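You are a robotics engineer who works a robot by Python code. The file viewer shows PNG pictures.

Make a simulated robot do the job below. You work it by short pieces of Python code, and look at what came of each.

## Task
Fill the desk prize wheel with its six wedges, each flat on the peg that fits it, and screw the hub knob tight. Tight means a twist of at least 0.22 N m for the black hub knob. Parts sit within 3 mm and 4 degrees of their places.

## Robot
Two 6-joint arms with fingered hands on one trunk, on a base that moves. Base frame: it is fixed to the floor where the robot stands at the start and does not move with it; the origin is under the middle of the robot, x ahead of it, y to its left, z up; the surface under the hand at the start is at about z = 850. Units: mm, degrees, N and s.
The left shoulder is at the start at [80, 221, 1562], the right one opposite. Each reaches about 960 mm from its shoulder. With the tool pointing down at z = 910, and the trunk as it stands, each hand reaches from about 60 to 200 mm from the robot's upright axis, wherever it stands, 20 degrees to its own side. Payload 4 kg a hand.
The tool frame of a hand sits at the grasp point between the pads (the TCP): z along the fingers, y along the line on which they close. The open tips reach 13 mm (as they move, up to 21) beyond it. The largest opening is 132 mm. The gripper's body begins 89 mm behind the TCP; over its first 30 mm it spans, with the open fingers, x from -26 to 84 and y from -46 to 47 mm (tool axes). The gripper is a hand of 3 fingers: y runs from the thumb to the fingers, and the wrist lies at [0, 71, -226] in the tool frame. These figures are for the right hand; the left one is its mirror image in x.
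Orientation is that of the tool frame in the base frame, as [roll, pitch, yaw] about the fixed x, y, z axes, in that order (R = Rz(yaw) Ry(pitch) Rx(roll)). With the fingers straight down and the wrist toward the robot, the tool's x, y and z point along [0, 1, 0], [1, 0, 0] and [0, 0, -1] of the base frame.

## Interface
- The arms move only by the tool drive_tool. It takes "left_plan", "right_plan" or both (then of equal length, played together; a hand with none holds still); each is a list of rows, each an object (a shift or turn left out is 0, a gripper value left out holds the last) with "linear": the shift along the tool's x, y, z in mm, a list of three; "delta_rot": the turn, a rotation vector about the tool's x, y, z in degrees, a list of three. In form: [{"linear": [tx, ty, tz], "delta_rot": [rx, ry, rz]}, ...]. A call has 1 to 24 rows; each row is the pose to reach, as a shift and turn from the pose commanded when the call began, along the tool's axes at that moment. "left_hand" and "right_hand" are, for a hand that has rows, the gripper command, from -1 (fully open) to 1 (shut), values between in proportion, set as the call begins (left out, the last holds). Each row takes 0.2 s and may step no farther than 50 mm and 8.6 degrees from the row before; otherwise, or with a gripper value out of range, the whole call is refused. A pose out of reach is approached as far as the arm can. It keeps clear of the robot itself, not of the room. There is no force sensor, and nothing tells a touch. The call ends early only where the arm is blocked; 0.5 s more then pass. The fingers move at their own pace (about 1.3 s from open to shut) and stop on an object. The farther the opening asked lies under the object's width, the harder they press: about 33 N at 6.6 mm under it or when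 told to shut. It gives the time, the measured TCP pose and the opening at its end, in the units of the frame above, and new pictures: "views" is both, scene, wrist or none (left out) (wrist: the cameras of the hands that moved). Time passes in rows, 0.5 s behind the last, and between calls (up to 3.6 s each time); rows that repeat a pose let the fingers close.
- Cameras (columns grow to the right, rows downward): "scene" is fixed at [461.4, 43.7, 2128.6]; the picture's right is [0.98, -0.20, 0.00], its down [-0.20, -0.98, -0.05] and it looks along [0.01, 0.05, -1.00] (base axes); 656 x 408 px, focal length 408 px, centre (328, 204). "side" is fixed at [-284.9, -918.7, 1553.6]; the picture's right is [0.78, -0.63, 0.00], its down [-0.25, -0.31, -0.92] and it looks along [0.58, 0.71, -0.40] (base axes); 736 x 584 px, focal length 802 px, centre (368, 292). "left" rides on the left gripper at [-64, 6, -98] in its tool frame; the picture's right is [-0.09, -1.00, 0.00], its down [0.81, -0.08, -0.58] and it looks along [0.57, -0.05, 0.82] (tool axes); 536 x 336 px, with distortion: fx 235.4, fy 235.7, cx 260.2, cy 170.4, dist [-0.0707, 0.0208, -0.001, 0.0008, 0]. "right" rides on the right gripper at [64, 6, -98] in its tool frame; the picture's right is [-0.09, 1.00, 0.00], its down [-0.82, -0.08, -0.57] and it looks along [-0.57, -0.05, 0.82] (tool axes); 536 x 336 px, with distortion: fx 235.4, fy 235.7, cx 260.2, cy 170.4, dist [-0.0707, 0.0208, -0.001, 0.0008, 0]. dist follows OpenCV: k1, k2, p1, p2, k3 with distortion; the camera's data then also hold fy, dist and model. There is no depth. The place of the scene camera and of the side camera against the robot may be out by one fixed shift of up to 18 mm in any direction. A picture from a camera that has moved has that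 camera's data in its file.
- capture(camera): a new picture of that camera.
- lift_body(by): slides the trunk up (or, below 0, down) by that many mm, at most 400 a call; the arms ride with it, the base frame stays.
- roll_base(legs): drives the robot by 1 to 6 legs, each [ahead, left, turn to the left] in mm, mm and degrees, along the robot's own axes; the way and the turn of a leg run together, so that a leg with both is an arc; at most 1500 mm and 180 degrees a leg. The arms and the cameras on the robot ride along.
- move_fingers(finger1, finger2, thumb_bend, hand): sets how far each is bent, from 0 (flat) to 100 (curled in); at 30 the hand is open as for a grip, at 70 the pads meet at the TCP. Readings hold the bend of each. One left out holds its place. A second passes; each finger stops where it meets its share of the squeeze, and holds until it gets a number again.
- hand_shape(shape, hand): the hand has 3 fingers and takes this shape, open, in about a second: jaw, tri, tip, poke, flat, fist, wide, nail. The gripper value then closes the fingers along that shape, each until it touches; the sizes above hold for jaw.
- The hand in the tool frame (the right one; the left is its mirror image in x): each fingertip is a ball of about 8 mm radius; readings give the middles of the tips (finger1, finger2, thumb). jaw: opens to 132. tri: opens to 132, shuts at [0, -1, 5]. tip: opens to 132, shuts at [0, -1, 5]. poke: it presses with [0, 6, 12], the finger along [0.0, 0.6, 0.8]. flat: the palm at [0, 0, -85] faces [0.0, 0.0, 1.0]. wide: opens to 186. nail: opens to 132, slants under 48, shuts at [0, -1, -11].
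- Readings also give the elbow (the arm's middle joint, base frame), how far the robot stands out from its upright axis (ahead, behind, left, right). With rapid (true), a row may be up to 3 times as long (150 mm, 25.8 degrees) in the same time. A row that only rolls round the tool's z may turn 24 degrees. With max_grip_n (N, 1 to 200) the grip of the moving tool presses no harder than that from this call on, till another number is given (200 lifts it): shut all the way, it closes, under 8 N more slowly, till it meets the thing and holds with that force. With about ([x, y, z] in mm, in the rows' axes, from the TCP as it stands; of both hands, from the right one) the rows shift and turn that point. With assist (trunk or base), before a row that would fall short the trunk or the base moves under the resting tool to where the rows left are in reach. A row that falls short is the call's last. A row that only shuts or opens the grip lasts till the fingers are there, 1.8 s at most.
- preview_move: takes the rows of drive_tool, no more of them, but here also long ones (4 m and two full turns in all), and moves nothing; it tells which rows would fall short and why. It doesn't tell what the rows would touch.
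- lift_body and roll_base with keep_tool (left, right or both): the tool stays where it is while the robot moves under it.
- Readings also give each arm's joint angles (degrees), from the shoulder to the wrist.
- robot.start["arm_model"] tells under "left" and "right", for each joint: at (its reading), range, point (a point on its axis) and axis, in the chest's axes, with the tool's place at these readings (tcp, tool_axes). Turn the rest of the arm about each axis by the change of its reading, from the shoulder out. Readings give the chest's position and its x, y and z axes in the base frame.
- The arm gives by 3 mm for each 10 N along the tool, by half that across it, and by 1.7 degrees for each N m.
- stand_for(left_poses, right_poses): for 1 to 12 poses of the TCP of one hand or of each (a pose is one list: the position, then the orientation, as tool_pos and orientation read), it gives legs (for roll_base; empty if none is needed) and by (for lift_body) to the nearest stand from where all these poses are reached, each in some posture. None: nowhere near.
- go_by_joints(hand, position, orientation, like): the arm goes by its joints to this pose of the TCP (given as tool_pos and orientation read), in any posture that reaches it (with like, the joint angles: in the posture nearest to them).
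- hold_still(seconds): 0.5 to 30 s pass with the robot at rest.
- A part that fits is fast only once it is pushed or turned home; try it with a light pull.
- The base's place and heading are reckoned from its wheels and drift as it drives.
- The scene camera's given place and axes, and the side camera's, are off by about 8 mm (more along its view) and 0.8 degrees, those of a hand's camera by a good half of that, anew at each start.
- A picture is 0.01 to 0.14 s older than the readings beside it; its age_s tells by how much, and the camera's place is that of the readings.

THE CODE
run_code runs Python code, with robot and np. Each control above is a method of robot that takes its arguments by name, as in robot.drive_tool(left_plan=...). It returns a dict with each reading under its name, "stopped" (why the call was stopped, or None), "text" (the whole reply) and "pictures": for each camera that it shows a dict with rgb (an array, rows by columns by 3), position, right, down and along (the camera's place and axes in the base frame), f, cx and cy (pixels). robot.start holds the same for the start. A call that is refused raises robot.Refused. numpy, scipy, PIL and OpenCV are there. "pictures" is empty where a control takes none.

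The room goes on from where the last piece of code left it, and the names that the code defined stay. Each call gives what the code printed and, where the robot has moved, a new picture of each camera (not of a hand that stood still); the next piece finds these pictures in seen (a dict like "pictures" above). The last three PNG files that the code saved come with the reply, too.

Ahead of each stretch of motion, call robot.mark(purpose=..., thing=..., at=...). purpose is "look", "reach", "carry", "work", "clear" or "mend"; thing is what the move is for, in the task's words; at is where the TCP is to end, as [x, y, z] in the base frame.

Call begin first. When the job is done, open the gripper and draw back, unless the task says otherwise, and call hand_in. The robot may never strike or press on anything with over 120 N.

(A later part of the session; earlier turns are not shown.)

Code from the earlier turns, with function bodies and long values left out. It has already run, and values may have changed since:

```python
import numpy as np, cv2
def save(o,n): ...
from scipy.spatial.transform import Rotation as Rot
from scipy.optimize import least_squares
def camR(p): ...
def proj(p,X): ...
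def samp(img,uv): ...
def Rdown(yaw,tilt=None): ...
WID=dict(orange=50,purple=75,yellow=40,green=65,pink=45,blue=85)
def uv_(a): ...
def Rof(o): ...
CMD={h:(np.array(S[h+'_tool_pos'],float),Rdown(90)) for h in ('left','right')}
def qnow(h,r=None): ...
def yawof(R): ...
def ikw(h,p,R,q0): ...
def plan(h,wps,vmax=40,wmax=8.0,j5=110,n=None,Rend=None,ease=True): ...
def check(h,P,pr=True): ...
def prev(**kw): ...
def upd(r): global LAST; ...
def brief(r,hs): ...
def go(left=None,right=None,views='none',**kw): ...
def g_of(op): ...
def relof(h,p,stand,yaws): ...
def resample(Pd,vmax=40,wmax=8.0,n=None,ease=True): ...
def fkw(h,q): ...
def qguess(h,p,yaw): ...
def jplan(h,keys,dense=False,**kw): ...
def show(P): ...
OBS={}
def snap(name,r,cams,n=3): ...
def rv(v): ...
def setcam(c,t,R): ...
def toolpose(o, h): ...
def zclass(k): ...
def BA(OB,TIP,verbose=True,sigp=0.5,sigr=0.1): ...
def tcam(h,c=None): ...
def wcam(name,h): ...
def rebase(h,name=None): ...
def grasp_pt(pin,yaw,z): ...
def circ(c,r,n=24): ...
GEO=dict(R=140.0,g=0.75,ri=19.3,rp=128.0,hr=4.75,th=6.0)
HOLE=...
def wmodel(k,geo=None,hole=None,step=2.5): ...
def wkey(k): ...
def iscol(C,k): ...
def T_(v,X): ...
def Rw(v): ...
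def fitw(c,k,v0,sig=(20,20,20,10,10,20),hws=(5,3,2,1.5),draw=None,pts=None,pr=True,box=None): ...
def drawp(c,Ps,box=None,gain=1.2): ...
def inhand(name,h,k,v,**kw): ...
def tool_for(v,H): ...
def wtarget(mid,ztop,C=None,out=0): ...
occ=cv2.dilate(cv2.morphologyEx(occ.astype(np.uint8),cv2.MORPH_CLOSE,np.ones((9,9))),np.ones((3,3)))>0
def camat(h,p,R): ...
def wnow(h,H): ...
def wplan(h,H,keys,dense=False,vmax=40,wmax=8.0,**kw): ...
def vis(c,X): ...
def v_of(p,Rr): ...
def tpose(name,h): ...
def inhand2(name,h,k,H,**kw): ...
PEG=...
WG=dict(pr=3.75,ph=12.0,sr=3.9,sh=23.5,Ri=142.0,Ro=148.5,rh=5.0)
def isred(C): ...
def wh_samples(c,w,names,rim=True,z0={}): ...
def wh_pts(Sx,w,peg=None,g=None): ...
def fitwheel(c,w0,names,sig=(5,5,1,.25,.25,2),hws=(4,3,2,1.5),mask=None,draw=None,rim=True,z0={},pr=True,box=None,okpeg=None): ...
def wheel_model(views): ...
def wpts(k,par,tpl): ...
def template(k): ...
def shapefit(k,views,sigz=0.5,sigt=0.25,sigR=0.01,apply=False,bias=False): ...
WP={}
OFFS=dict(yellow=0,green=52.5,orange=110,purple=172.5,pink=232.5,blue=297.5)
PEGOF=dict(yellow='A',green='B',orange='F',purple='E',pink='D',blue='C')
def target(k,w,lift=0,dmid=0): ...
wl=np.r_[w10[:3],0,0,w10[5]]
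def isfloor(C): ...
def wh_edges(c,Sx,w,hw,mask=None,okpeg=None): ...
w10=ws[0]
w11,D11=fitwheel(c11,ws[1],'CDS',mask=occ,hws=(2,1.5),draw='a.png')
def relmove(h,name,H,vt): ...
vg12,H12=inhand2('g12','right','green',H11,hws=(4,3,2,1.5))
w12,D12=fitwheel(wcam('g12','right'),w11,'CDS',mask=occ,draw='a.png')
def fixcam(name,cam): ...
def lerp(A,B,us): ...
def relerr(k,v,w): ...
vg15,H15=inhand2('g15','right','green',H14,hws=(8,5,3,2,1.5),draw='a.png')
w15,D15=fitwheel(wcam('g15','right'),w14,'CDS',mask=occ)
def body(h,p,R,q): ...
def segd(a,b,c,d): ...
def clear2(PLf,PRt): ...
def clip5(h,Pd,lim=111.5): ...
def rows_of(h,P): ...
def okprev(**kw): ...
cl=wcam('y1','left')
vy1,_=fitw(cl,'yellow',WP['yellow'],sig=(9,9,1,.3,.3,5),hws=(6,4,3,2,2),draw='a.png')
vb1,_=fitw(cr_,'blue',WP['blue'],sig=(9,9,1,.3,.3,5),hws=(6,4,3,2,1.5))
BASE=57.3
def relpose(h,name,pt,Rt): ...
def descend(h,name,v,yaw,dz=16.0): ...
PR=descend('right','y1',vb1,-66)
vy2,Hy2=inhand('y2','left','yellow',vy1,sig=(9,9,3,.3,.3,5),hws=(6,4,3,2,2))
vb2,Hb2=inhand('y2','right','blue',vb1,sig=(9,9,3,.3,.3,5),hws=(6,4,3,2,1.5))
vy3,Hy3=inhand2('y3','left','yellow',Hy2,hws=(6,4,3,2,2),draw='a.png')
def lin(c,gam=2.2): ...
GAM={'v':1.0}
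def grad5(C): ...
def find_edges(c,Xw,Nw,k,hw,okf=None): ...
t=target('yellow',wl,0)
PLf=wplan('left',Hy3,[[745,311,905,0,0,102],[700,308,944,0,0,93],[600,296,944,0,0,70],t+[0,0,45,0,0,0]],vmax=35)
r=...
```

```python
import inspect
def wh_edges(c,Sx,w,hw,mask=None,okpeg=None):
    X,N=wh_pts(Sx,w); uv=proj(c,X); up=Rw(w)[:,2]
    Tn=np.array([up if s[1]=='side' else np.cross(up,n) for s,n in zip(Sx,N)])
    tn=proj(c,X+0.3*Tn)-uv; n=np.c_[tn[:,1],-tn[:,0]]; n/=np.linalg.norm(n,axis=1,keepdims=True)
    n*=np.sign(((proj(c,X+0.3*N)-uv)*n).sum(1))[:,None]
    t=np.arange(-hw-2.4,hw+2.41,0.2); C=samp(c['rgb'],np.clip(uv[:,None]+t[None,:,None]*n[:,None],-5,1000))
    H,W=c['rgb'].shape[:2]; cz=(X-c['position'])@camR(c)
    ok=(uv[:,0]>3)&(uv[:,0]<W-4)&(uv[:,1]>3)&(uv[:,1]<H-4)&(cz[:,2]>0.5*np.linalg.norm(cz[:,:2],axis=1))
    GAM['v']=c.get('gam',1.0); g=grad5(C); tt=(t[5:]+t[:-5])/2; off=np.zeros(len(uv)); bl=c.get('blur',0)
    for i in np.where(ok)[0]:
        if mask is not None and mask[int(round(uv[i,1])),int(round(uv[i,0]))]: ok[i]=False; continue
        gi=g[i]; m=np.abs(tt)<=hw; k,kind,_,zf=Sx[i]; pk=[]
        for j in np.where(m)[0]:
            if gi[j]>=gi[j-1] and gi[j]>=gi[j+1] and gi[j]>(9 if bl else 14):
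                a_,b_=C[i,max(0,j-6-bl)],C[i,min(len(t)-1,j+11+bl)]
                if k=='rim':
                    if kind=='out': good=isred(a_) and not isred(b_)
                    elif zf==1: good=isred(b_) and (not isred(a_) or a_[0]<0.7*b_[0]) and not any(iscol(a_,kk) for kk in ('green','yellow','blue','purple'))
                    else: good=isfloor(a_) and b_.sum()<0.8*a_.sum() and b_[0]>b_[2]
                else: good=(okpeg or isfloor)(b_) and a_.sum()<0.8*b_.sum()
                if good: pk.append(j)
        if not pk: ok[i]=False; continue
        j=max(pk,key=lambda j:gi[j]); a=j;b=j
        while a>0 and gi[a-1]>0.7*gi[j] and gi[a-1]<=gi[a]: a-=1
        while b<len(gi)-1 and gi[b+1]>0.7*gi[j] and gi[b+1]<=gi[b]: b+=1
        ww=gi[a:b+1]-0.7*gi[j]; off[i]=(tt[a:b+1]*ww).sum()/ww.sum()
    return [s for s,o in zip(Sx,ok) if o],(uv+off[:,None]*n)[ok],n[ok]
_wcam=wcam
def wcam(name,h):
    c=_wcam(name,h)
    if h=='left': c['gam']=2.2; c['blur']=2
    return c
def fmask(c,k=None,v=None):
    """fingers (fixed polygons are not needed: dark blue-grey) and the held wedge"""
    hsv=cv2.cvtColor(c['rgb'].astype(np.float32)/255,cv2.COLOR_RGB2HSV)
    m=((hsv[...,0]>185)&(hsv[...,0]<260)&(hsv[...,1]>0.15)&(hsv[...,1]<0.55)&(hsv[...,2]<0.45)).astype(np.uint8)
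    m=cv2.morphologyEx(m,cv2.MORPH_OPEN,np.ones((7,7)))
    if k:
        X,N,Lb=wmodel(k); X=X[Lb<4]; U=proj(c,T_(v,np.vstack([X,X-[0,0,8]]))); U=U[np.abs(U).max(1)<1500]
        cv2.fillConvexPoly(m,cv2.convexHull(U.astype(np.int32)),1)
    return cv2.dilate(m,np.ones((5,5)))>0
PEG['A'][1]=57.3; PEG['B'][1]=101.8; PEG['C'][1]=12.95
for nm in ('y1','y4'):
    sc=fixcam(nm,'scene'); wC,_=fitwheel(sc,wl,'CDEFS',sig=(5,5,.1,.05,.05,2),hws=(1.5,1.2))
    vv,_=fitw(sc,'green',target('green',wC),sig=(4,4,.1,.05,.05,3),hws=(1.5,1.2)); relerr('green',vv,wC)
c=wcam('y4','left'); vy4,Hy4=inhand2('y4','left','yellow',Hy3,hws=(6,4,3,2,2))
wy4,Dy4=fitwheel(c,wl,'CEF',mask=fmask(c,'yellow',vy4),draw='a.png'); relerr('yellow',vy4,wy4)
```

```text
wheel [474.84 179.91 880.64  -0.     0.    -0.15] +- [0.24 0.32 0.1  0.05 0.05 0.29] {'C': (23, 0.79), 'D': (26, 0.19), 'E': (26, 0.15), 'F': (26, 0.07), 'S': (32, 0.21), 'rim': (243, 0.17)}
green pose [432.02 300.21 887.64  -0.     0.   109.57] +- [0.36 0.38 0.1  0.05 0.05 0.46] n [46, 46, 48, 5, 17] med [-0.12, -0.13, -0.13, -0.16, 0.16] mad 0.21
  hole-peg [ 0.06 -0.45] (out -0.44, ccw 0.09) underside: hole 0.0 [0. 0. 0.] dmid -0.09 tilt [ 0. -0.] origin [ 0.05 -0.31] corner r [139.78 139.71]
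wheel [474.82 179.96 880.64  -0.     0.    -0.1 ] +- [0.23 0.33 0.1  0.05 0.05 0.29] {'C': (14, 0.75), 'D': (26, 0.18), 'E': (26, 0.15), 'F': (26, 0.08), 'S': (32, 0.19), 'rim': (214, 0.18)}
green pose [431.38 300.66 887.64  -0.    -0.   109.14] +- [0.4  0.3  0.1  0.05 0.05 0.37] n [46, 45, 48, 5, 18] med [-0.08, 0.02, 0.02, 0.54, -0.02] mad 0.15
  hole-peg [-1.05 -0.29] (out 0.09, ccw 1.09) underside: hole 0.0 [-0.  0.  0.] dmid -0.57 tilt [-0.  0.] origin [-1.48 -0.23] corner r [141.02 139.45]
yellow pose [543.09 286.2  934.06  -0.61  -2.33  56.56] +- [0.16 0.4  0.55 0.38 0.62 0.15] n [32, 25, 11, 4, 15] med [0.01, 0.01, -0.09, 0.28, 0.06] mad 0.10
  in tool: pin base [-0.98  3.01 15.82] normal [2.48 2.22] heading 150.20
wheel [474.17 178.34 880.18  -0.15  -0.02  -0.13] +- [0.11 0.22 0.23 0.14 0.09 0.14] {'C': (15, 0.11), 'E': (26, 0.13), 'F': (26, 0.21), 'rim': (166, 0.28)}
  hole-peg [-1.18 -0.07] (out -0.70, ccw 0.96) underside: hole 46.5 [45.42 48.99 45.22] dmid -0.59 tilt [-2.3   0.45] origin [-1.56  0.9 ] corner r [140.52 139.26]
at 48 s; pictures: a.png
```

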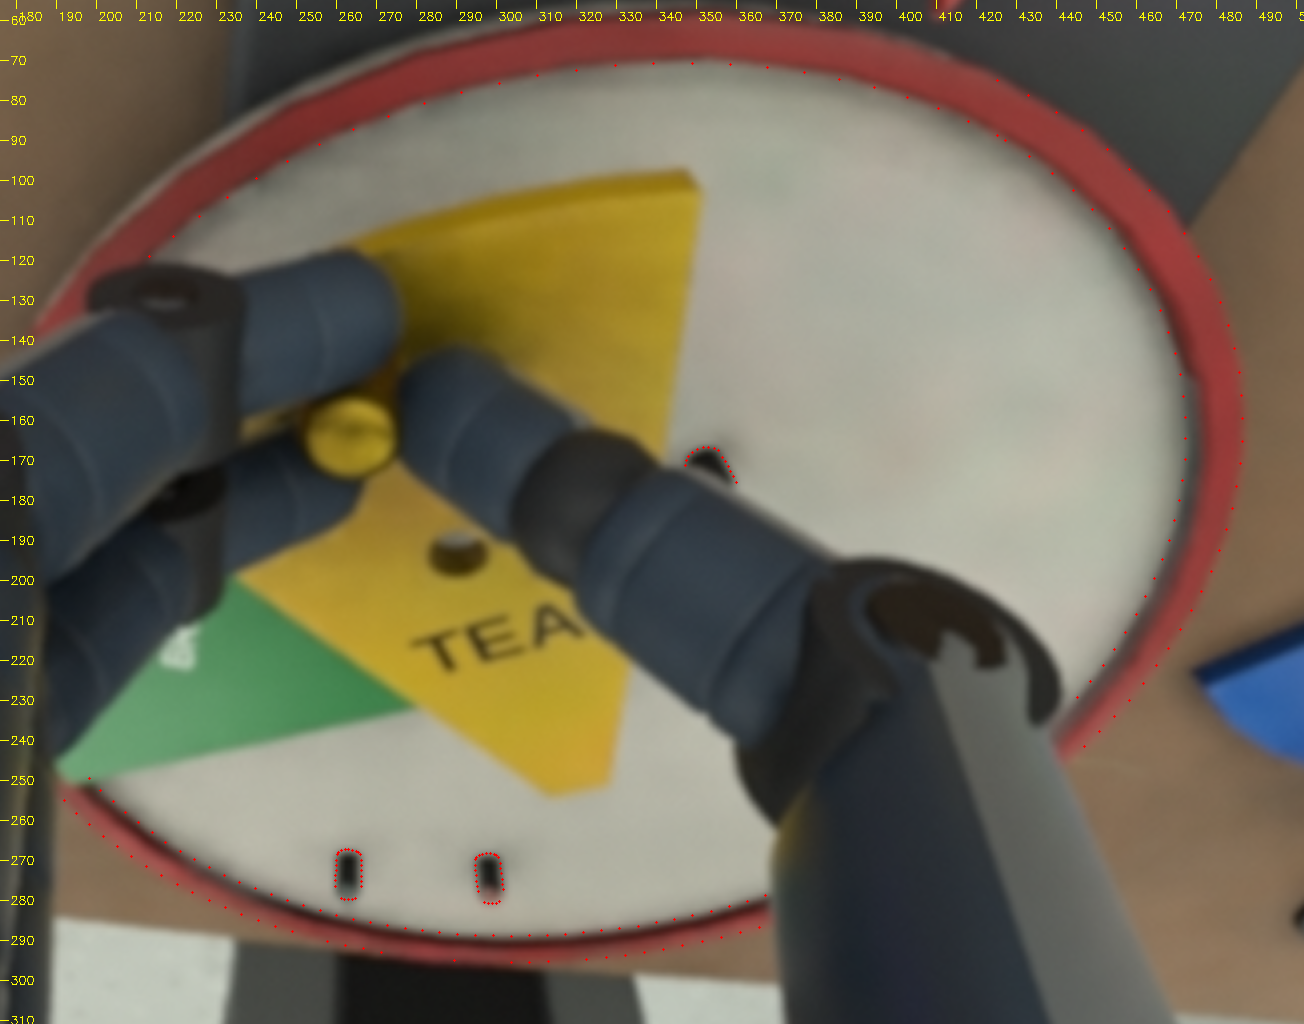

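```python
def wheel_model(views,sr=0.15):
    ks='ABCDEF'; gk=list(WG); inv={v:k for k,v in PEGOF.items()}
    x0=np.r_[np.concatenate([PEG[k] for k in ks]),[WG[k] for k in gk],np.concatenate([v[1] for v in views])]
    pr_=x0.copy()
    for i,k in enumerate(ks):
        a=BASE+OFFS[inv[k]]+HOLE[inv[k]][1]; pr_[2*i]=HOLE[inv[k]][0]; pr_[2*i+1]=PEG[k][1]+(a-PEG[k][1]+180)%360-180
    sg=np.r_[np.concatenate([[sr if k in'ABC' else 0.3,57/PEG[k][0]*(0.15 if k in'ABC' else 0.4)] for k in ks]),np.ones(len(gk))*1.5,np.tile([4,4,4,.25,.25,1],len(views))]
    def un(x): return {k:x[2*i:2*i+2] for i,k in enumerate(ks)},dict(zip(gk,x[12:12+len(gk)])),x[12+len(gk):].reshape(-1,6)
    def f(x):
        pg,g,ws=un(x); r=[3*(x-pr_)/sg]
        for (c,_,(Sx,E,n)),w in zip(views,ws): r.append(((proj(c,wh_pts(Sx,w,pg,g)[0])-E)*n).sum(1)/np.array([0.5 if s[0]=='rim' else 0.3 for s in Sx]))
        return np.concatenate(r)
    s=least_squares(f,x0,loss='soft_l1',f_scale=2); pg,g,ws=un(s.x); PEG.update(pg); WG.update(g); print({k:v.round(2).tolist() for k,v in PEG.items()},{k:round(float(v),2) for k,v in WG.items()},'\n',ws,'\n',{inv[k]:round((PEG[k][1]-HOLE[inv[k]][1]-OFFS[inv[k]])%360,2) for k in ks}); return ws
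PEG0={k:v.copy() for k,v in PEG.items()}; WG0=dict(WG)
def wcam(name,h):
    c=_wcam(name,h); c['gam']=2.2 if h=='left' else 1.8
    if h=='left': c['blur']=2
    return c
V=[]
for nm,h,w,names,m in (('g10','right',w10,'ABCEFS',occ),('g11','right',w11,'CDS',occ),('g15','right',w15,'CDS',occ),('y4','left',wy4,'CEF',None),('y1','left',wl,'AE',None),('y1','right',wl,'CDES',None)):
    c=wcam(nm,h); m=m if m is not None else (fmask(c,'yellow',vy4) if nm=='y4' else fmask(c))
    w,D=fitwheel(c,w*[1,1,1,0,0,1],names,mask=m,hws=(3,2,2),sig=(5,5,3,.25,.25,2)); V.append((c,w,D))
ws=wheel_model(V)
for nm,H,w in(('g12',H12,w12),('g15',H15,w15)):
    v,_=inhand2(nm,'right','green',H,hws=(2,1.5)); w,_=fitwheel(wcam(nm,'right'),w*[1,1,1,0,0,1],'CDS',mask=occ,sig=(5,5,3,.25,.25,2)); relerr('green',v,w)
relerr('yellow',vy4,ws[3])
```

```text
wheel [474.65 179.18 879.97  -0.02   0.    -0.13] +- [0.11 0.06 0.2  0.12 0.11 0.05] {'A': (26, 0.31), 'B': (26, 0.27), 'C': (19, 0.16), 'E': (26, 0.16), 'F': (24, 0.11), 'S': (28, 0.23), 'rim': (67, 0.23)}
wheel [476.27 178.69 879.46  -0.19   0.1   -0.44] +- [0.14 0.18 0.2  0.11 0.11 0.24] {'C': (22, 0.23), 'D': (26, 0.17), 'S': (11, 0.56), 'rim': (145, 0.21)}
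wheel [476.27 178.06 879.73  -0.08   0.07  -0.28] +- [0.11 0.24 0.25 0.15 0.1  0.19] {'C': (22, 0.31), 'D': (26, 0.1), 'S': (30, 0.28), 'rim': (95, 0.21)}
wheel [474.15 178.31 880.15  -0.17  -0.02  -0.14] +- [0.1  0.2  0.21 0.13 0.08 0.12] {'C': (15, 0.1), 'E': (26, 0.12), 'F': (26, 0.22), 'rim': (165, 0.3)}
wheel [473.23 177.93 879.64  -0.09   0.01  -0.03] +- [0.58 0.39 0.32 0.15 0.12 0.1 ] {'A': (26, 0.11), 'E': (21, 0.09), 'rim': (53, 0.24)}
wheel [474.35 181.52 880.83   0.3    0.01  -0.18] +- [0.24 0.62 0.29 0.17 0.11 0.24] {'C': (25, 0.14), 'D': (26, 0.23), 'E': (25, 0.11), 'S': (14, 0.56), 'rim': (72, 0.15)}
{'A': [88.29, 57.36], 'B': [50.1, 101.87], 'C': [62.29, 12.86], 'D': [74.23, -67.3], 'E': [95.45, -155.07], 'F': [108.28, -178.6]} {'pr': 4.01, 'ph': 12.43, 'sr': 3.88, 'sh': 23.95, 'Ri': 141.31, 'Ro': 148.5, 'rh': 6.01} 
 [[475.2  179.43 880.4   -0.04   0.07  -0.  ]
 [475.97 179.46 879.93  -0.22   0.07  -0.  ]
 [476.03 178.69 880.27  -0.04   0.06   0.23]
 [474.64 178.68 880.53  -0.2    0.04  -0.05]
 [474.1  178.46 879.94  -0.11   0.06   0.09]
 [474.93 180.71 881.21   0.38   0.08   0.13]] 
 {'yellow': np.float64(57.31), 'green': np.float64(57.27), 'blue': np.float64(57.26), 'pink': np.float64(57.4), 'purple': np.float64(57.73), 'orange': np.float64(57.3)}
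green pose [434.22 298.97 893.66  -4.33  -2.34 109.18] +- [0.48 0.46 0.59 0.26 0.47 0.39] n [32, 23, 33, 5, 18] med [0.0, 0.02, -0.01, 0.14, 0.12] mad 0.09
  in tool: pin base [ 0.66  2.05 15.94] normal [-1.34  4.54] heading 8.88
wheel [476.13 179.   879.9   -0.25  -0.11  -0.05] +- [0.15 0.18 0.18 0.1  0.11 0.23] {'C': (22, 0.14), 'D': (26, 0.15), 'S': (11, 0.3), 'rim': (147, 0.19)}
  hole-peg [ 0.51 -0.67] (out -0.81, ccw -0.25) underside: hole 13.7 [ 7.13  9.13 16.14] dmid -0.61 tilt [-2.23  4.07] origin [-0.04 -0.63] corner r [139.25 139.13]
green pose [434.03 301.06 888.29  -0.25   0.6  108.79] +- [0.61 0.56 0.62 0.28 0.66 0.42] n [33, 28, 28, 5, 14] med [-0.0, -0.02, -0.0, 0.11, 0.3] mad 0.11
  in tool: pin base [ 0.14  2.6  15.68] normal [-1.05  4.9 ] heading 9.93
wheel [476.05 178.72 880.23  -0.04   0.04   0.2 ] +- [0.12 0.24 0.17 0.11 0.1  0.18] {'C': (22, 0.12), 'D': (26, 0.07), 'S': (29, 0.13), 'rim': (92, 0.16)}
  hole-peg [0.22 1.35] (out 1.20, ccw -0.67) underside: hole 1.1 [1.89 0.33 1.24] dmid -1.21 tilt [0.56 0.2 ] origin [-0.79  1.16] corner r [141.34 140.94]
  hole-peg [-1.21 -0.06] (out -0.70, ccw 0.98) underside: hole 46.3 [45.21 48.82 44.88] dmid -0.67 tilt [-2.36  0.4 ] origin [-2.08  0.51] corner r [140.02 138.6 ]
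at 48 s; pictures: none, as the robot has not moved
```

```python
GEO['th']=7.5
def edgeoff(k,v,w):
    K=wkey(k); f=lambda X:(T_(v,X)-w[:3])@Rw(w); m=BASE+OFFS[k]; h=WID[k]/2
    print('   gap to sector line: cw side inner/outer %.2f %.2f | ccw side %.2f %.2f'%(f(K['iR'])[:2]@uv_(m-h+90),f(K['cR'])[:2]@uv_(m-h+90),f(K['iL'])[:2]@uv_(m+h-90),f(K['cL'])[:2]@uv_(m+h-90)))
def placed(c,k,w,hws=(3,2,1.5),**kw):
    v,_=fitw(c,k,target(k,w),sig=(3,3,.15,.1,.1,2),hws=hws,**kw); relerr(k,v,w); edgeoff(k,v,w); return v
placed(wcam('y1','left'),'green',ws[4]); placed(wcam('y4','left'),'green',ws[3]); placed(wcam('g15','right'),'green',ws[2])
for gam in (1.0,2.2):
    sc=fixcam('y1','scene'); sc['gam']=gam; wC,_=fitwheel(sc,wl,'ADEFS',sig=(5,5,.1,.05,.05,2),hws=(1.5,1.2)); placed(sc,'green',wC,hws=(1.5,1.2))
sd=fixcam('y1','side'); sd['gam']=1.5; wS,_=fitwheel(sd,wl,'ACDES',sig=(5,5,.1,.05,.05,2),hws=(1.5,1.2)); placed(sd,'green',wS,hws=(1.5,1.2))
```

```text
green pose [429.98 299.17 887.26  -0.12   0.07 109.49] +- [0.61 0.4  0.15 0.11 0.1  0.47] n [13, 29, 0, 5, 14] med [-0.06, -0.01, None, -0.01, 0.15] mad 0.06
  hole-peg [-1.12  0.09] (out 0.46, ccw 1.02) underside: hole 0.0 [ 0.03 -0.    0.03] dmid -0.40 tilt [0.01 0.01] origin [-1.43  0.03] corner r [141.15 139.72]
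   gap to sector line: cw side inner/outer 2.02 1.18 | ccw side 0.03 0.87
green pose [430.95 299.75 887.64  -0.2    0.04 109.43] +- [0.8  0.53 0.15 0.1  0.1  0.38] n [38, 0, 2, 0, 0] med [-0.0, None, -0.04, None, None] mad 0.07
  hole-peg [-0.87  0.38] (out 0.65, ccw 0.69) underside: hole 0.0 [0. 0. 0.] dmid -0.32 tilt [0. 0.] origin [-1.12  0.33] corner r [141.09 140.09]
   gap to sector line: cw side inner/outer 1.81 1.13 | ccw side 0.44 1.12
green pose [433.57 300.56 887.78  -0.27   0.06 109.13] +- [0.19 0.17 0.23 0.17 0.1  0.16] n [33, 28, 28, 5, 14] med [-0.02, -0.04, -0.04, 0.23, 0.31] mad 0.16
  hole-peg [0.23 1.08] (out 0.94, ccw -0.58) underside: hole 0.3 [ 0.18 -0.01  0.48] dmid -0.90 tilt [-0.    0.23] origin [-0.52  0.94] corner r [141.  140.8]
   gap to sector line: cw side inner/outer 1.16 -0.74 | ccw side 1.48 3.38
wheel [474.99 179.83 880.65  -0.     0.     0.06] +- [0.22 0.29 0.1  0.05 0.05 0.26] {'A': (26, 0.33), 'D': (26, 0.12), 'E': (26, 0.2), 'F': (26, 0.07), 'S': (32, 0.16), 'rim': (244, 0.16)}
green pose [432.01 300.14 888.16   0.     0.01 109.62] +- [0.36 0.38 0.15 0.1  0.1  0.45] n [46, 46, 48, 5, 17] med [-0.13, -0.12, -0.12, -0.17, 0.19] mad 0.21
  hole-peg [ 0.17 -0.23] (out -0.28, ccw -0.08) underside: hole 0.0 [0.01 0.   0.  ] dmid -0.25 tilt [ 0. -0.] origin [-0.01 -0.26] corner r [139.85 139.74]
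   gap to sector line: cw side inner/outer 0.62 0.10 | ccw side 0.62 1.14
wheel [475.01 179.85 880.64  -0.     0.     0.04] +- [0.23 0.29 0.1  0.05 0.05 0.27] {'A': (26, 0.25), 'D': (26, 0.2), 'E': (26, 0.12), 'F': (26, 0.14), 'S': (32, 0.21), 'rim': (246, 0.18)}
green pose [432.07 299.73 888.15   0.     0.01 109.63] +- [0.36 0.38 0.15 0.1  0.1  0.48] n [46, 46, 48, 5, 18] med [-0.13, -0.15, -0.16, -0.46, -0.03] mad 0.23
  hole-peg [ 0.22 -0.65] (out -0.69, ccw 0.02) underside: hole 0.0 [0.01 0.   0.  ] dmid -0.21 tilt [ 0. -0.] origin [ 0.06 -0.68] corner r [139.53 139.35]
   gap to sector line: cw side inner/outer 0.47 0.03 | ccw side 0.32 0.76
wheel [475.98 180.42 880.64   0.11   0.01   0.04] +- [0.28 0.37 0.1  0.13 0.05 0.16] {'A': (26, 0.09), 'C': (26, 0.17), 'D': (26, 0.19), 'E': (26, 0.17), 'S': (32, 0.21), 'rim': (137, 0.15)}
green pose [432.54 301.43 888.37   0.11  -0.02 109.45] +- [0.43 0.67 0.15 0.1  0.13 0.39] n [22, 46, 13, 5, 17] med [-0.11, -0.03, 0.03, 0.34, -0.12] mad 0.10
  hole-peg [-0.51  0.39] (out 0.54, ccw 0.34) underside: hole 0.0 [-0.03  0.03  0.01] dmid -0.38 tilt [-0.02 -0.  ] origin [-0.81  0.33] corner r [140.84 140.15]
   gap to sector line: cw side inner/outer 1.48 0.68 | ccw side 0.65 1.45
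at 48 s; pictures: none, as the robot has not moved
```

```python
def lower(h,name,H,vt,us,zs=None):
    A=CMD[h]; B=relmove(h,name,H,vt); P=lerp(A,B,us)
    if zs is not None: P=[(np.r_[p[:2],A[0][2]+(B[0][2]-A[0][2])*z],R) for (p,R),z in zip(P,zs)]
    print('move',B[0]-A[0],np.degrees(Rot.from_matrix(B[1]@A[1].T).as_rotvec())); return P
def measure(name,h,k,H,w,names,draw=None,hws=(4,3,2,2),z0={}):
    c=wcam(name,h); v,H=inhand2(name,h,k,H,hws=hws)
    w,D=fitwheel(c,w*[1,1,1,0,0,1],names,mask=fmask(c,k,v),hws=(4,3,2,2),sig=(5,5,3,.2,.2,1.5),z0=z0); relerr(k,v,w); edgeoff(k,v,w)
    if draw:
        X,N,Lb=wmodel(k); save(drawp(c,[proj(c,wh_pts(D[0],w)[0]),proj(c,T_(v,X))],gain=1.1),draw)
    return v,H,w
wy4=ws[3]
PLf=lower('left','y4',Hy4,target('yellow',wy4,14.5),(0.5,0.9,1,1),(0.3,0.65,0.9,1)); check('left',PLf)
r=go(left=PLf); snap('y5',r,['left','scene','side'])
vy5,Hy5,wy5=measure('y5','left','yellow',Hy4,wy4,'CEFS',draw='a.png')
```

```text
move [  1.49   0.12 -32.02] [0.39 2.37 0.68]
left 4 rows; qmin [ -5.  -4.  89.  38. -86.  97.] qmax [ -5.  -3.  94.  39. -84.  98.] err 0.0 tilt 3.2 end [ -5.  -3.  89.  38. -84.  97.] dq [0. 2. 3. 0. 1. 1.]
left t 49.5 pos [545.8 283.9 918.2] ori [178.1, -2.3, -152.7] d [-1.33 -0.69  1.78] dr [-0.02 -0.2  -0.15] open 5.1 q [-5.4, -3.5, 0.0, 90.0, 38.2, -83.4, 96.4] stopped None
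yellow pose [544.15 287.56 901.83  -0.25  -0.46  57.07] +- [0.15 0.4  0.55 0.35 0.64 0.17] n [32, 28, 13, 5, 15] med [0.03, 0.06, -0.05, -0.0, 0.14] mad 0.11
  in tool: pin base [-0.89  3.09 15.98] normal [2.63 2.32] heading 150.13
wheel [474.78 178.44 880.15  -0.17   0.05  -0.06] +- [0.1  0.25 0.17 0.1  0.07 0.16] {'E': (26, 0.08), 'F': (24, 0.2), 'S': (15, 0.13), 'rim': (152, 0.18)}
  hole-peg [0.   1.48] (out 1.25, ccw 0.79) underside: hole 14.4 [14.2  14.98 14.11] dmid -0.17 tilt [-0.51  0.07] origin [-0.23  1.62] corner r [141.53 140.81]
   gap to sector line: cw side inner/outer 2.12 1.76 | ccw side 0.23 0.59
at 49 s; pictures: scene, left, side, a.png
```

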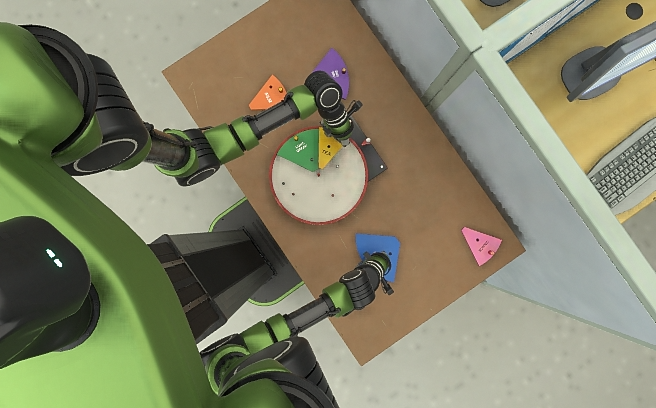

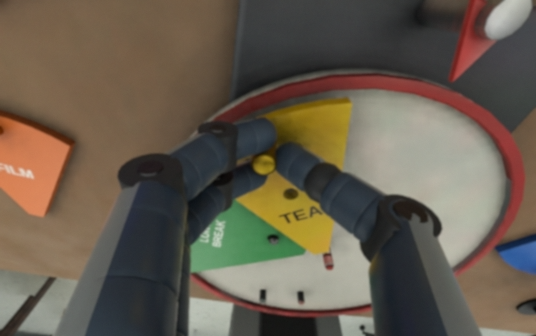

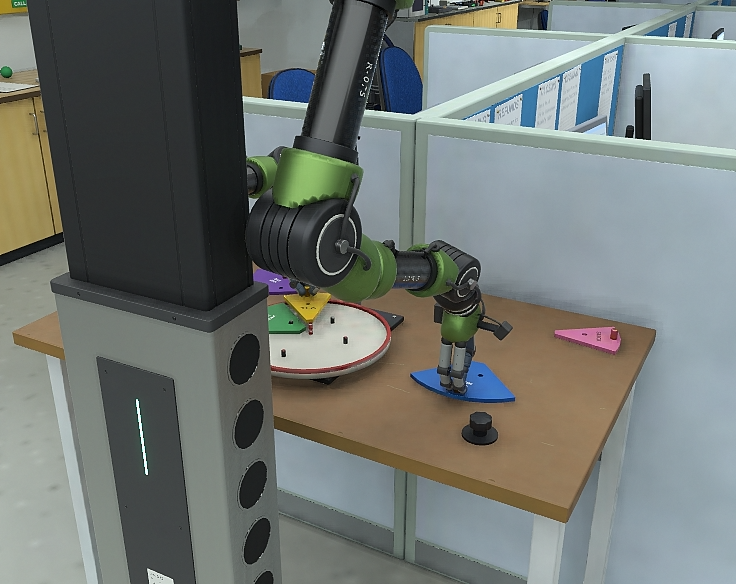

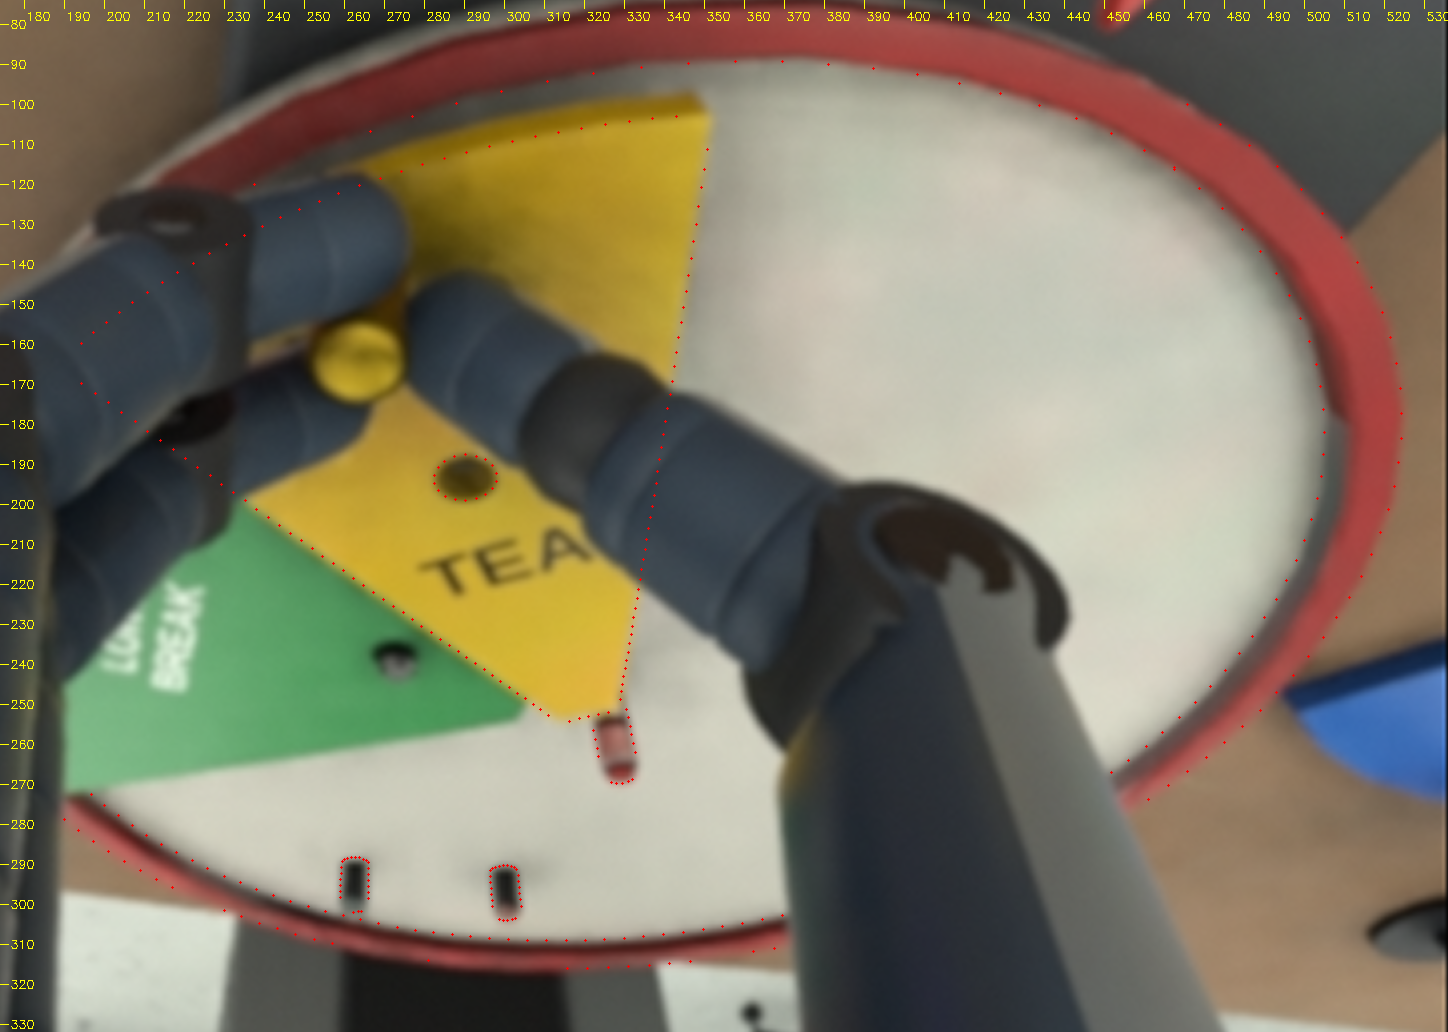

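```python
def crosscheck(name,k,v,w,names_sc='DEFS',names_sd='DES',cams=('scene','side')):
    for cam,names,w0 in (('scene',names_sc,wC),('side',names_sd,wS)):
        if cam not in cams: continue
        c=fixcam(name,cam); c['gam']=1.4
        ww,_=fitwheel(c,w0,names,sig=(.5,.5,.1,.05,.05,.5),hws=(1.5,1.2),pr=False)
        v0=v_of(ww[:3]+Rw(ww)@Rw(w).T@(v[:3]-w[:3]),Rw(ww)@Rw(w).T@Rw(v))
        vv,_=fitw(c,k,v0,sig=(3,3,.3,.15,.15,.3),hws=(1.5,1.2),pr=False); print(cam,'turn %.2f'%ww[5],end=''); relerr(k,vv,ww)
crosscheck('y5','yellow',vy5,wy5)
```

```text
scene turn 0.04  hole-peg [-0.08  1.38] (out 1.12, ccw 0.81) underside: hole 14.4 [14.2  14.98 14.12] dmid 0.35 tilt [-0.51  0.07] origin [0.37 1.08] corner r [141.14 140.96]
side turn 0.07  hole-peg [-0.51  1.06] (out 0.62, ccw 1.00) underside: hole 14.4 [14.19 14.98 14.03] dmid -0.19 tilt [-0.54  0.04] origin [-0.76  1.22] corner r [141.02 140.14]
at 49 s; pictures: none, as the robot has not moved
```

```python
def insert(h,name,k,v,H,w,dout=0.2,dccw=0.0,dmid=0.0,dz=0.0,zs=(0,0.08,0.25,0.5,0.8,1)):
    t=target(k,w,0,dmid); m=BASE+OFFS[k]+w[5]; t[:2]+=dout*uv_(m)+dccw*uv_(m+90); t[2]+=dz
    return lower(h,name,H,t,[0.8]+[1]*(len(zs)-1),zs)
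PLf=insert('left','y5','yellow',vy5,Hy5,wy5,dout=0.35)
r=go(left=PLf); snap('y6',r,['left','scene','side']); print(r['left_fingertips'])
vy6,Hy6,wy6=measure('y6','left','yellow',Hy5,wy5,'EFS',draw='a.png',hws=(6,4,3,2,2))
```

```text
move [  0.22  -1.18 -14.59] [0.07 0.51 0.17]
left t 51.2 pos [546.5 282.3 903.8] ori [177.8, -2.9, -152.8] d [-0.85 -1.11  1.98] dr [-0.11 -0.05 -0.44] open 5.2 q [-5.8, -2.8, 0.0, 86.9, 38.1, -81.6, 95.6] stopped None
[[-11.5, 7.0, 3.8], [12.1, 9.1, 5.5], [-0.7, -8.9, 2.6]]
yellow pose [543.78 286.18 887.01  -0.27  -0.2   57.07] +- [0.15 0.4  0.56 0.34 0.64 0.15] n [32, 28, 13, 5, 12] med [0.02, 0.01, -0.01, -0.04, 0.06] mad 0.06
  in tool: pin base [-0.74  3.19 15.86] normal [2.86 2.57] heading 150.11
wheel [474.57 178.75 879.46  -0.16   0.13  -0.05] +- [0.1  0.21 0.15 0.1  0.07 0.14] {'E': (26, 0.07), 'F': (21, 0.1), 'S': (27, 0.2), 'rim': (134, 0.22)}
  hole-peg [-0.14 -0.17] (out -0.22, ccw 0.03) underside: hole 0.4 [0.22 0.78 0.31] dmid -0.18 tilt [-0.33  0.12] origin [-0.39 -0.02] corner r [139.9  139.68]
   gap to sector line: cw side inner/outer 0.91 0.52 | ccw side 0.44 0.82
at 51 s; pictures: scene, left, side, a.png
```

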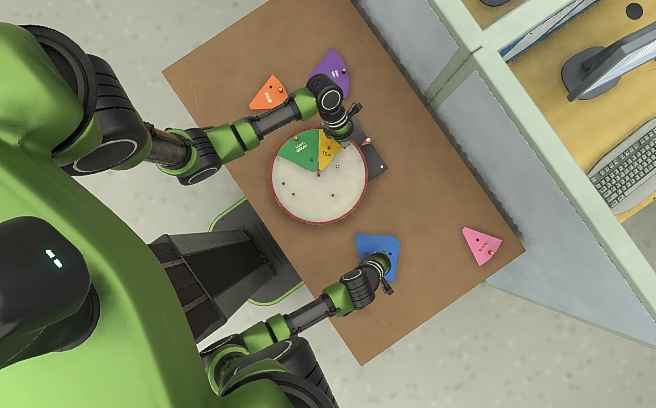

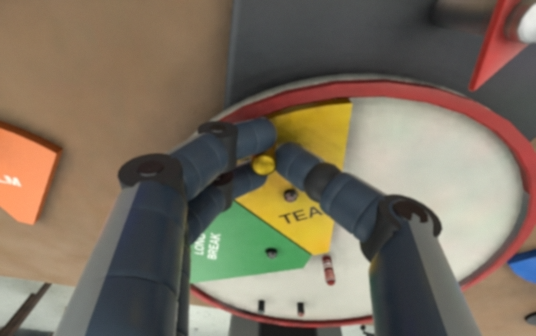

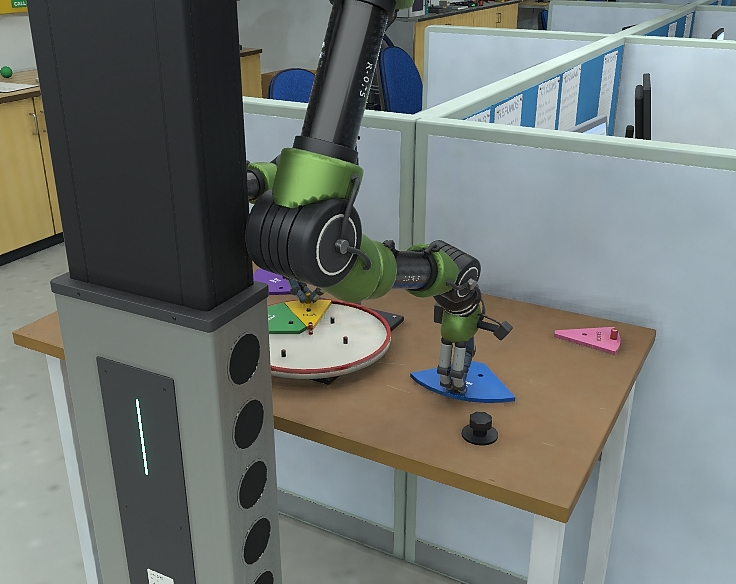

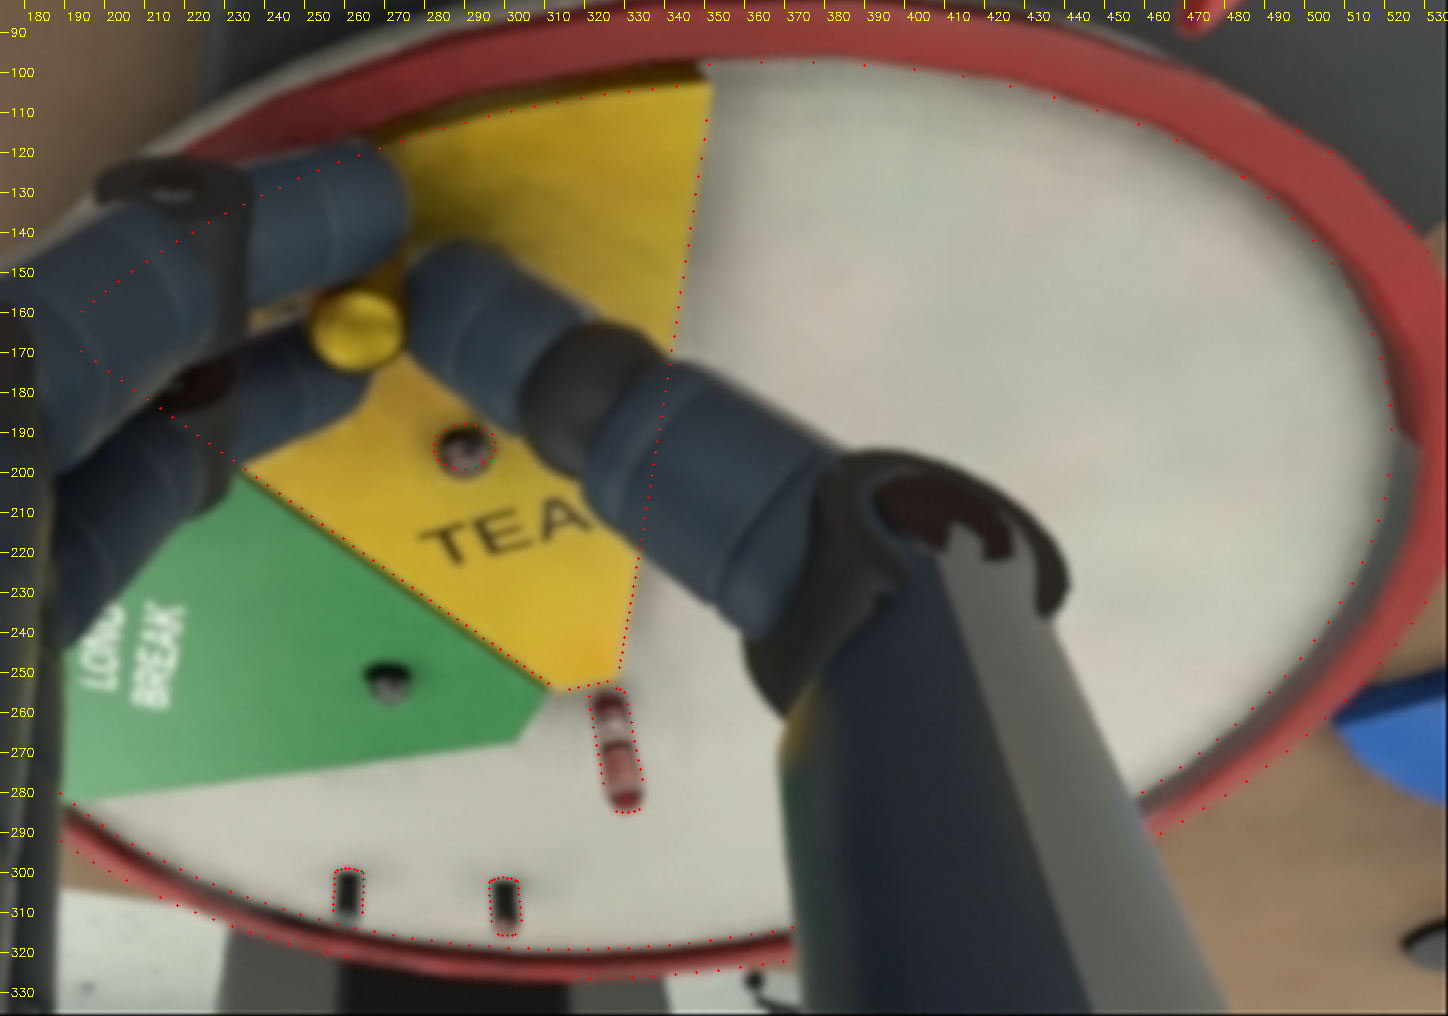

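```python
def polymask(c,polys):
    m=np.zeros(c['rgb'].shape[:2],np.uint8)
    for p in polys: cv2.fillPoly(m,[np.array(p,np.int32)],1)
    return m>0
FML=polymask(cl,[[(52,336),(100,215),(122,186),(116,168),(135,154),(168,152),(197,133),(200,122),(232,121),(262,116),(277,128),(274,146),(268,186),(232,207),(192,245),(188,336)],
 [(275,152),(290,141),(325,163),(348,170),(385,195),(420,196),(441,215),(441,238),(482,336),(372,336),(368,262),(358,240),(318,205),(278,172)]])
FMR=polymask(cl,[[(80,336),(108,228),(102,212),(118,194),(152,189),(190,168),(205,158),(236,139),(252,150),(250,172),(222,197),(175,250),(168,336)],
 [(250,130),(262,117),(292,121),(322,121),(326,132),(352,150),(385,153),(400,168),(398,182),(420,215),(464,336),(335,336),(332,238),(294,204),(260,182),(268,158)]])
def simview(h,k,yaw_rel,lift,others=()):
    """wedge at its target (lift mm up); tool yaw = wedge heading + yaw_rel"""
    v=target(k,wl,lift); R=Rdown(v[5]+yaw_rel); p=v[:3]-R@[0,3,16]; c=camat(h,p,R); o=np.full((336,536,3),200,np.uint8)
    def poly(kk,vv,col):
        X,N,Lb=wmodel(kk); U=proj(c,T_(vv,X[Lb<4])); cz=(T_(vv,X[Lb<4])-c['position'])@camR(c); U=U[cz[:,2]>0.45*np.linalg.norm(cz[:,:2],axis=1)]
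        if len(U)>3: cv2.fillConvexPoly(o,cv2.convexHull(U.astype(np.int32)),col)
    for kk in others: poly(kk,target(kk,wl),(150,170,150))
    for u in proj(c,circ(wl[:3]+[0,0,6],141,180)): cv2.circle(o,tuple(int(a) for a in u),1,(255,0,0),-1)
    for kk in list(PEG)+['S']:
        X=wl[:3]+(np.r_[PEG[kk][0]*uv_(PEG[kk][1]),12] if kk!='S' else [0,0,24]); u=proj(c,X); cv2.circle(o,tuple(int(a) for a in u),4,(0,0,255),-1)
    poly(k,v,(200,120,200)); u=proj(c,T_(v,wkey(k)['hole'])); cv2.circle(o,tuple(int(a) for a in u),6,(0,0,0),-1)
    m=FML if h=='left' else FMR; o[m]=(o[m]*0.35).astype(np.uint8); cv2.putText(o,'%s %d'%(k,yaw_rel),(5,20),0,0.6,(0,0,0),2); return o
done=('green','yellow','blue','pink')
T=[simview('left','purple',y-2.9,14,done) for y in(-100,-75,30)]+[simview('left','orange',y-15.8,14,done+('purple',)) for y in(-145,30,65)]+[simview('right','pink',y+53.5,14,done[:3]) for y in(-120,-102)]+[simview('right','blue',-66-206,14,done[:2])]
save(np.vstack([np.hstack(T[i:i+3]) for i in(0,3,6)]),'a.png')
for yaw in(-105,-100,-90,-75,-68): print(yaw,qguess('left',np.r_[WP['purple'][:2],875],yaw),qguess('left',np.r_[target('purple',wl)[:2],945],yaw-133))
```

```text
Traceback (most recent call last):
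  File "code59", line 23, in <module>
    T=[simview('left','purple',y-2.9,14,done) for y in(-100,-75,30)]+[simview('left','orange',y-15.8,14,done+('purple',)) for y in(-145,30,65)]+[simview('right','pink',y+53.5,14,done[:3]) for y in(-120,-102)]+[simview('right','blue',-66-206,14,done[:2])]
       ~~~~~~~^^^^^^^^^^^^^^^^^^^^^^^^^^^^^^^
  File "code59", line 17, in simview
    for u in proj(c,circ(wl[:3]+[0,0,6],141,180)): cv2.circle(o,tuple(int(a) for a in u),1,(255,0,0),-1)
                                                   ~~~~~~~~~~^^^^^^^^^^^^^^^^^^^^^^^^^^^^^^^^^^^^^^^^^^^
cv2.error: OpenCV(4.12.0) :-1: error: (-5:Bad argument) in function 'circle'
> Overload resolution failed:
>  - Can't parse 'center'. Sequence item with index 0 has a wrong type
>  - Can't parse 'center'. Sequence item with index 0 has a wrong type
at 51 s; pictures: none, as the robot has not moved
```

```python
def simview(h,k,yaw_rel,lift,others=()):
    v=target(k,wl,lift); R=Rdown(v[5]+yaw_rel); p=v[:3]-R@[0,3,16]; c=camat(h,p,R); o=np.full((336,536,3),200,np.uint8)
    def vp(X):
        X=np.reshape(X,(-1,3)); cz=(X-c['position'])@camR(c); return proj(c,X[cz[:,2]>0.5*np.linalg.norm(cz[:,:2],axis=1)]).astype(np.int32)
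    def poly(kk,vv,col):
        X,N,Lb=wmodel(kk); U=vp(T_(vv,X[Lb<4]))
        if len(U)>3: cv2.fillConvexPoly(o,cv2.convexHull(U),col)
    def dots(X,r,col):
        for u in vp(X): cv2.circle(o,(int(u[0]),int(u[1])),r,col,-1)
    for kk in others: poly(kk,target(kk,wl),(150,170,150))
    dots(circ(wl[:3]+[0,0,6],141,180),1,(255,0,0))
    dots([wl[:3]+(np.r_[PEG[kk][0]*uv_(PEG[kk][1]),12] if kk!='S' else [0,0,24]) for kk in list(PEG)+['S']],4,(0,0,255))
    poly(k,v,(200,120,200)); dots(T_(v,wkey(k)['hole']),6,(0,0,0))
    m=FML if h=='left' else FMR; o[m]=(o[m]*0.35).astype(np.uint8); cv2.putText(o,'%s %d'%(k,yaw_rel),(5,20),0,0.6,(0,0,0),2); return o
T=[simview('left','purple',y-2.9,14,done) for y in(-100,-75,30)]+[simview('left','orange',y-15.8,14,done+('purple',)) for y in(-145,30,65)]+[simview('right','pink',y+53.5,14,done[:3]) for y in(-120,-102)]+[simview('right','blue',-66-206,14,done[:2])]
save(np.vstack([np.hstack(T[i:i+3]) for i in(0,3,6)]),'a.png')
for yaw in(-105,-100,-90,-75,-68): print(yaw,qguess('left',np.r_[WP['purple'][:2],875],yaw),qguess('left',np.r_[target('purple',wl)[:2],945],yaw-133))
```

```text
-105 [ 13.12  14.87  60.17  38.31 -54.48 111.29] [ -46.32  -13.95  104.67   34.78 -112.39   62.09]
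-100 [ 12.6   14.    61.4   36.34 -51.53 116.88] [ -45.65  -14.74  105.33   36.06 -109.79   65.8 ]
-90 [ 11.4   12.51  63.45  30.84 -45.97 129.35] [ -44.52  -16.41  106.69   38.1  -104.21   73.01]
-75 [  9.23  11.04  65.46  18.04 -39.44 152.14] [-43.49 -19.12 108.78  39.87 -94.95  83.64]
-68 [  8.11  10.67  65.94  10.23 -37.63 164.49] [-43.33 -20.43 109.74  40.16 -90.3   88.68]
at 51 s; pictures: a.png
```

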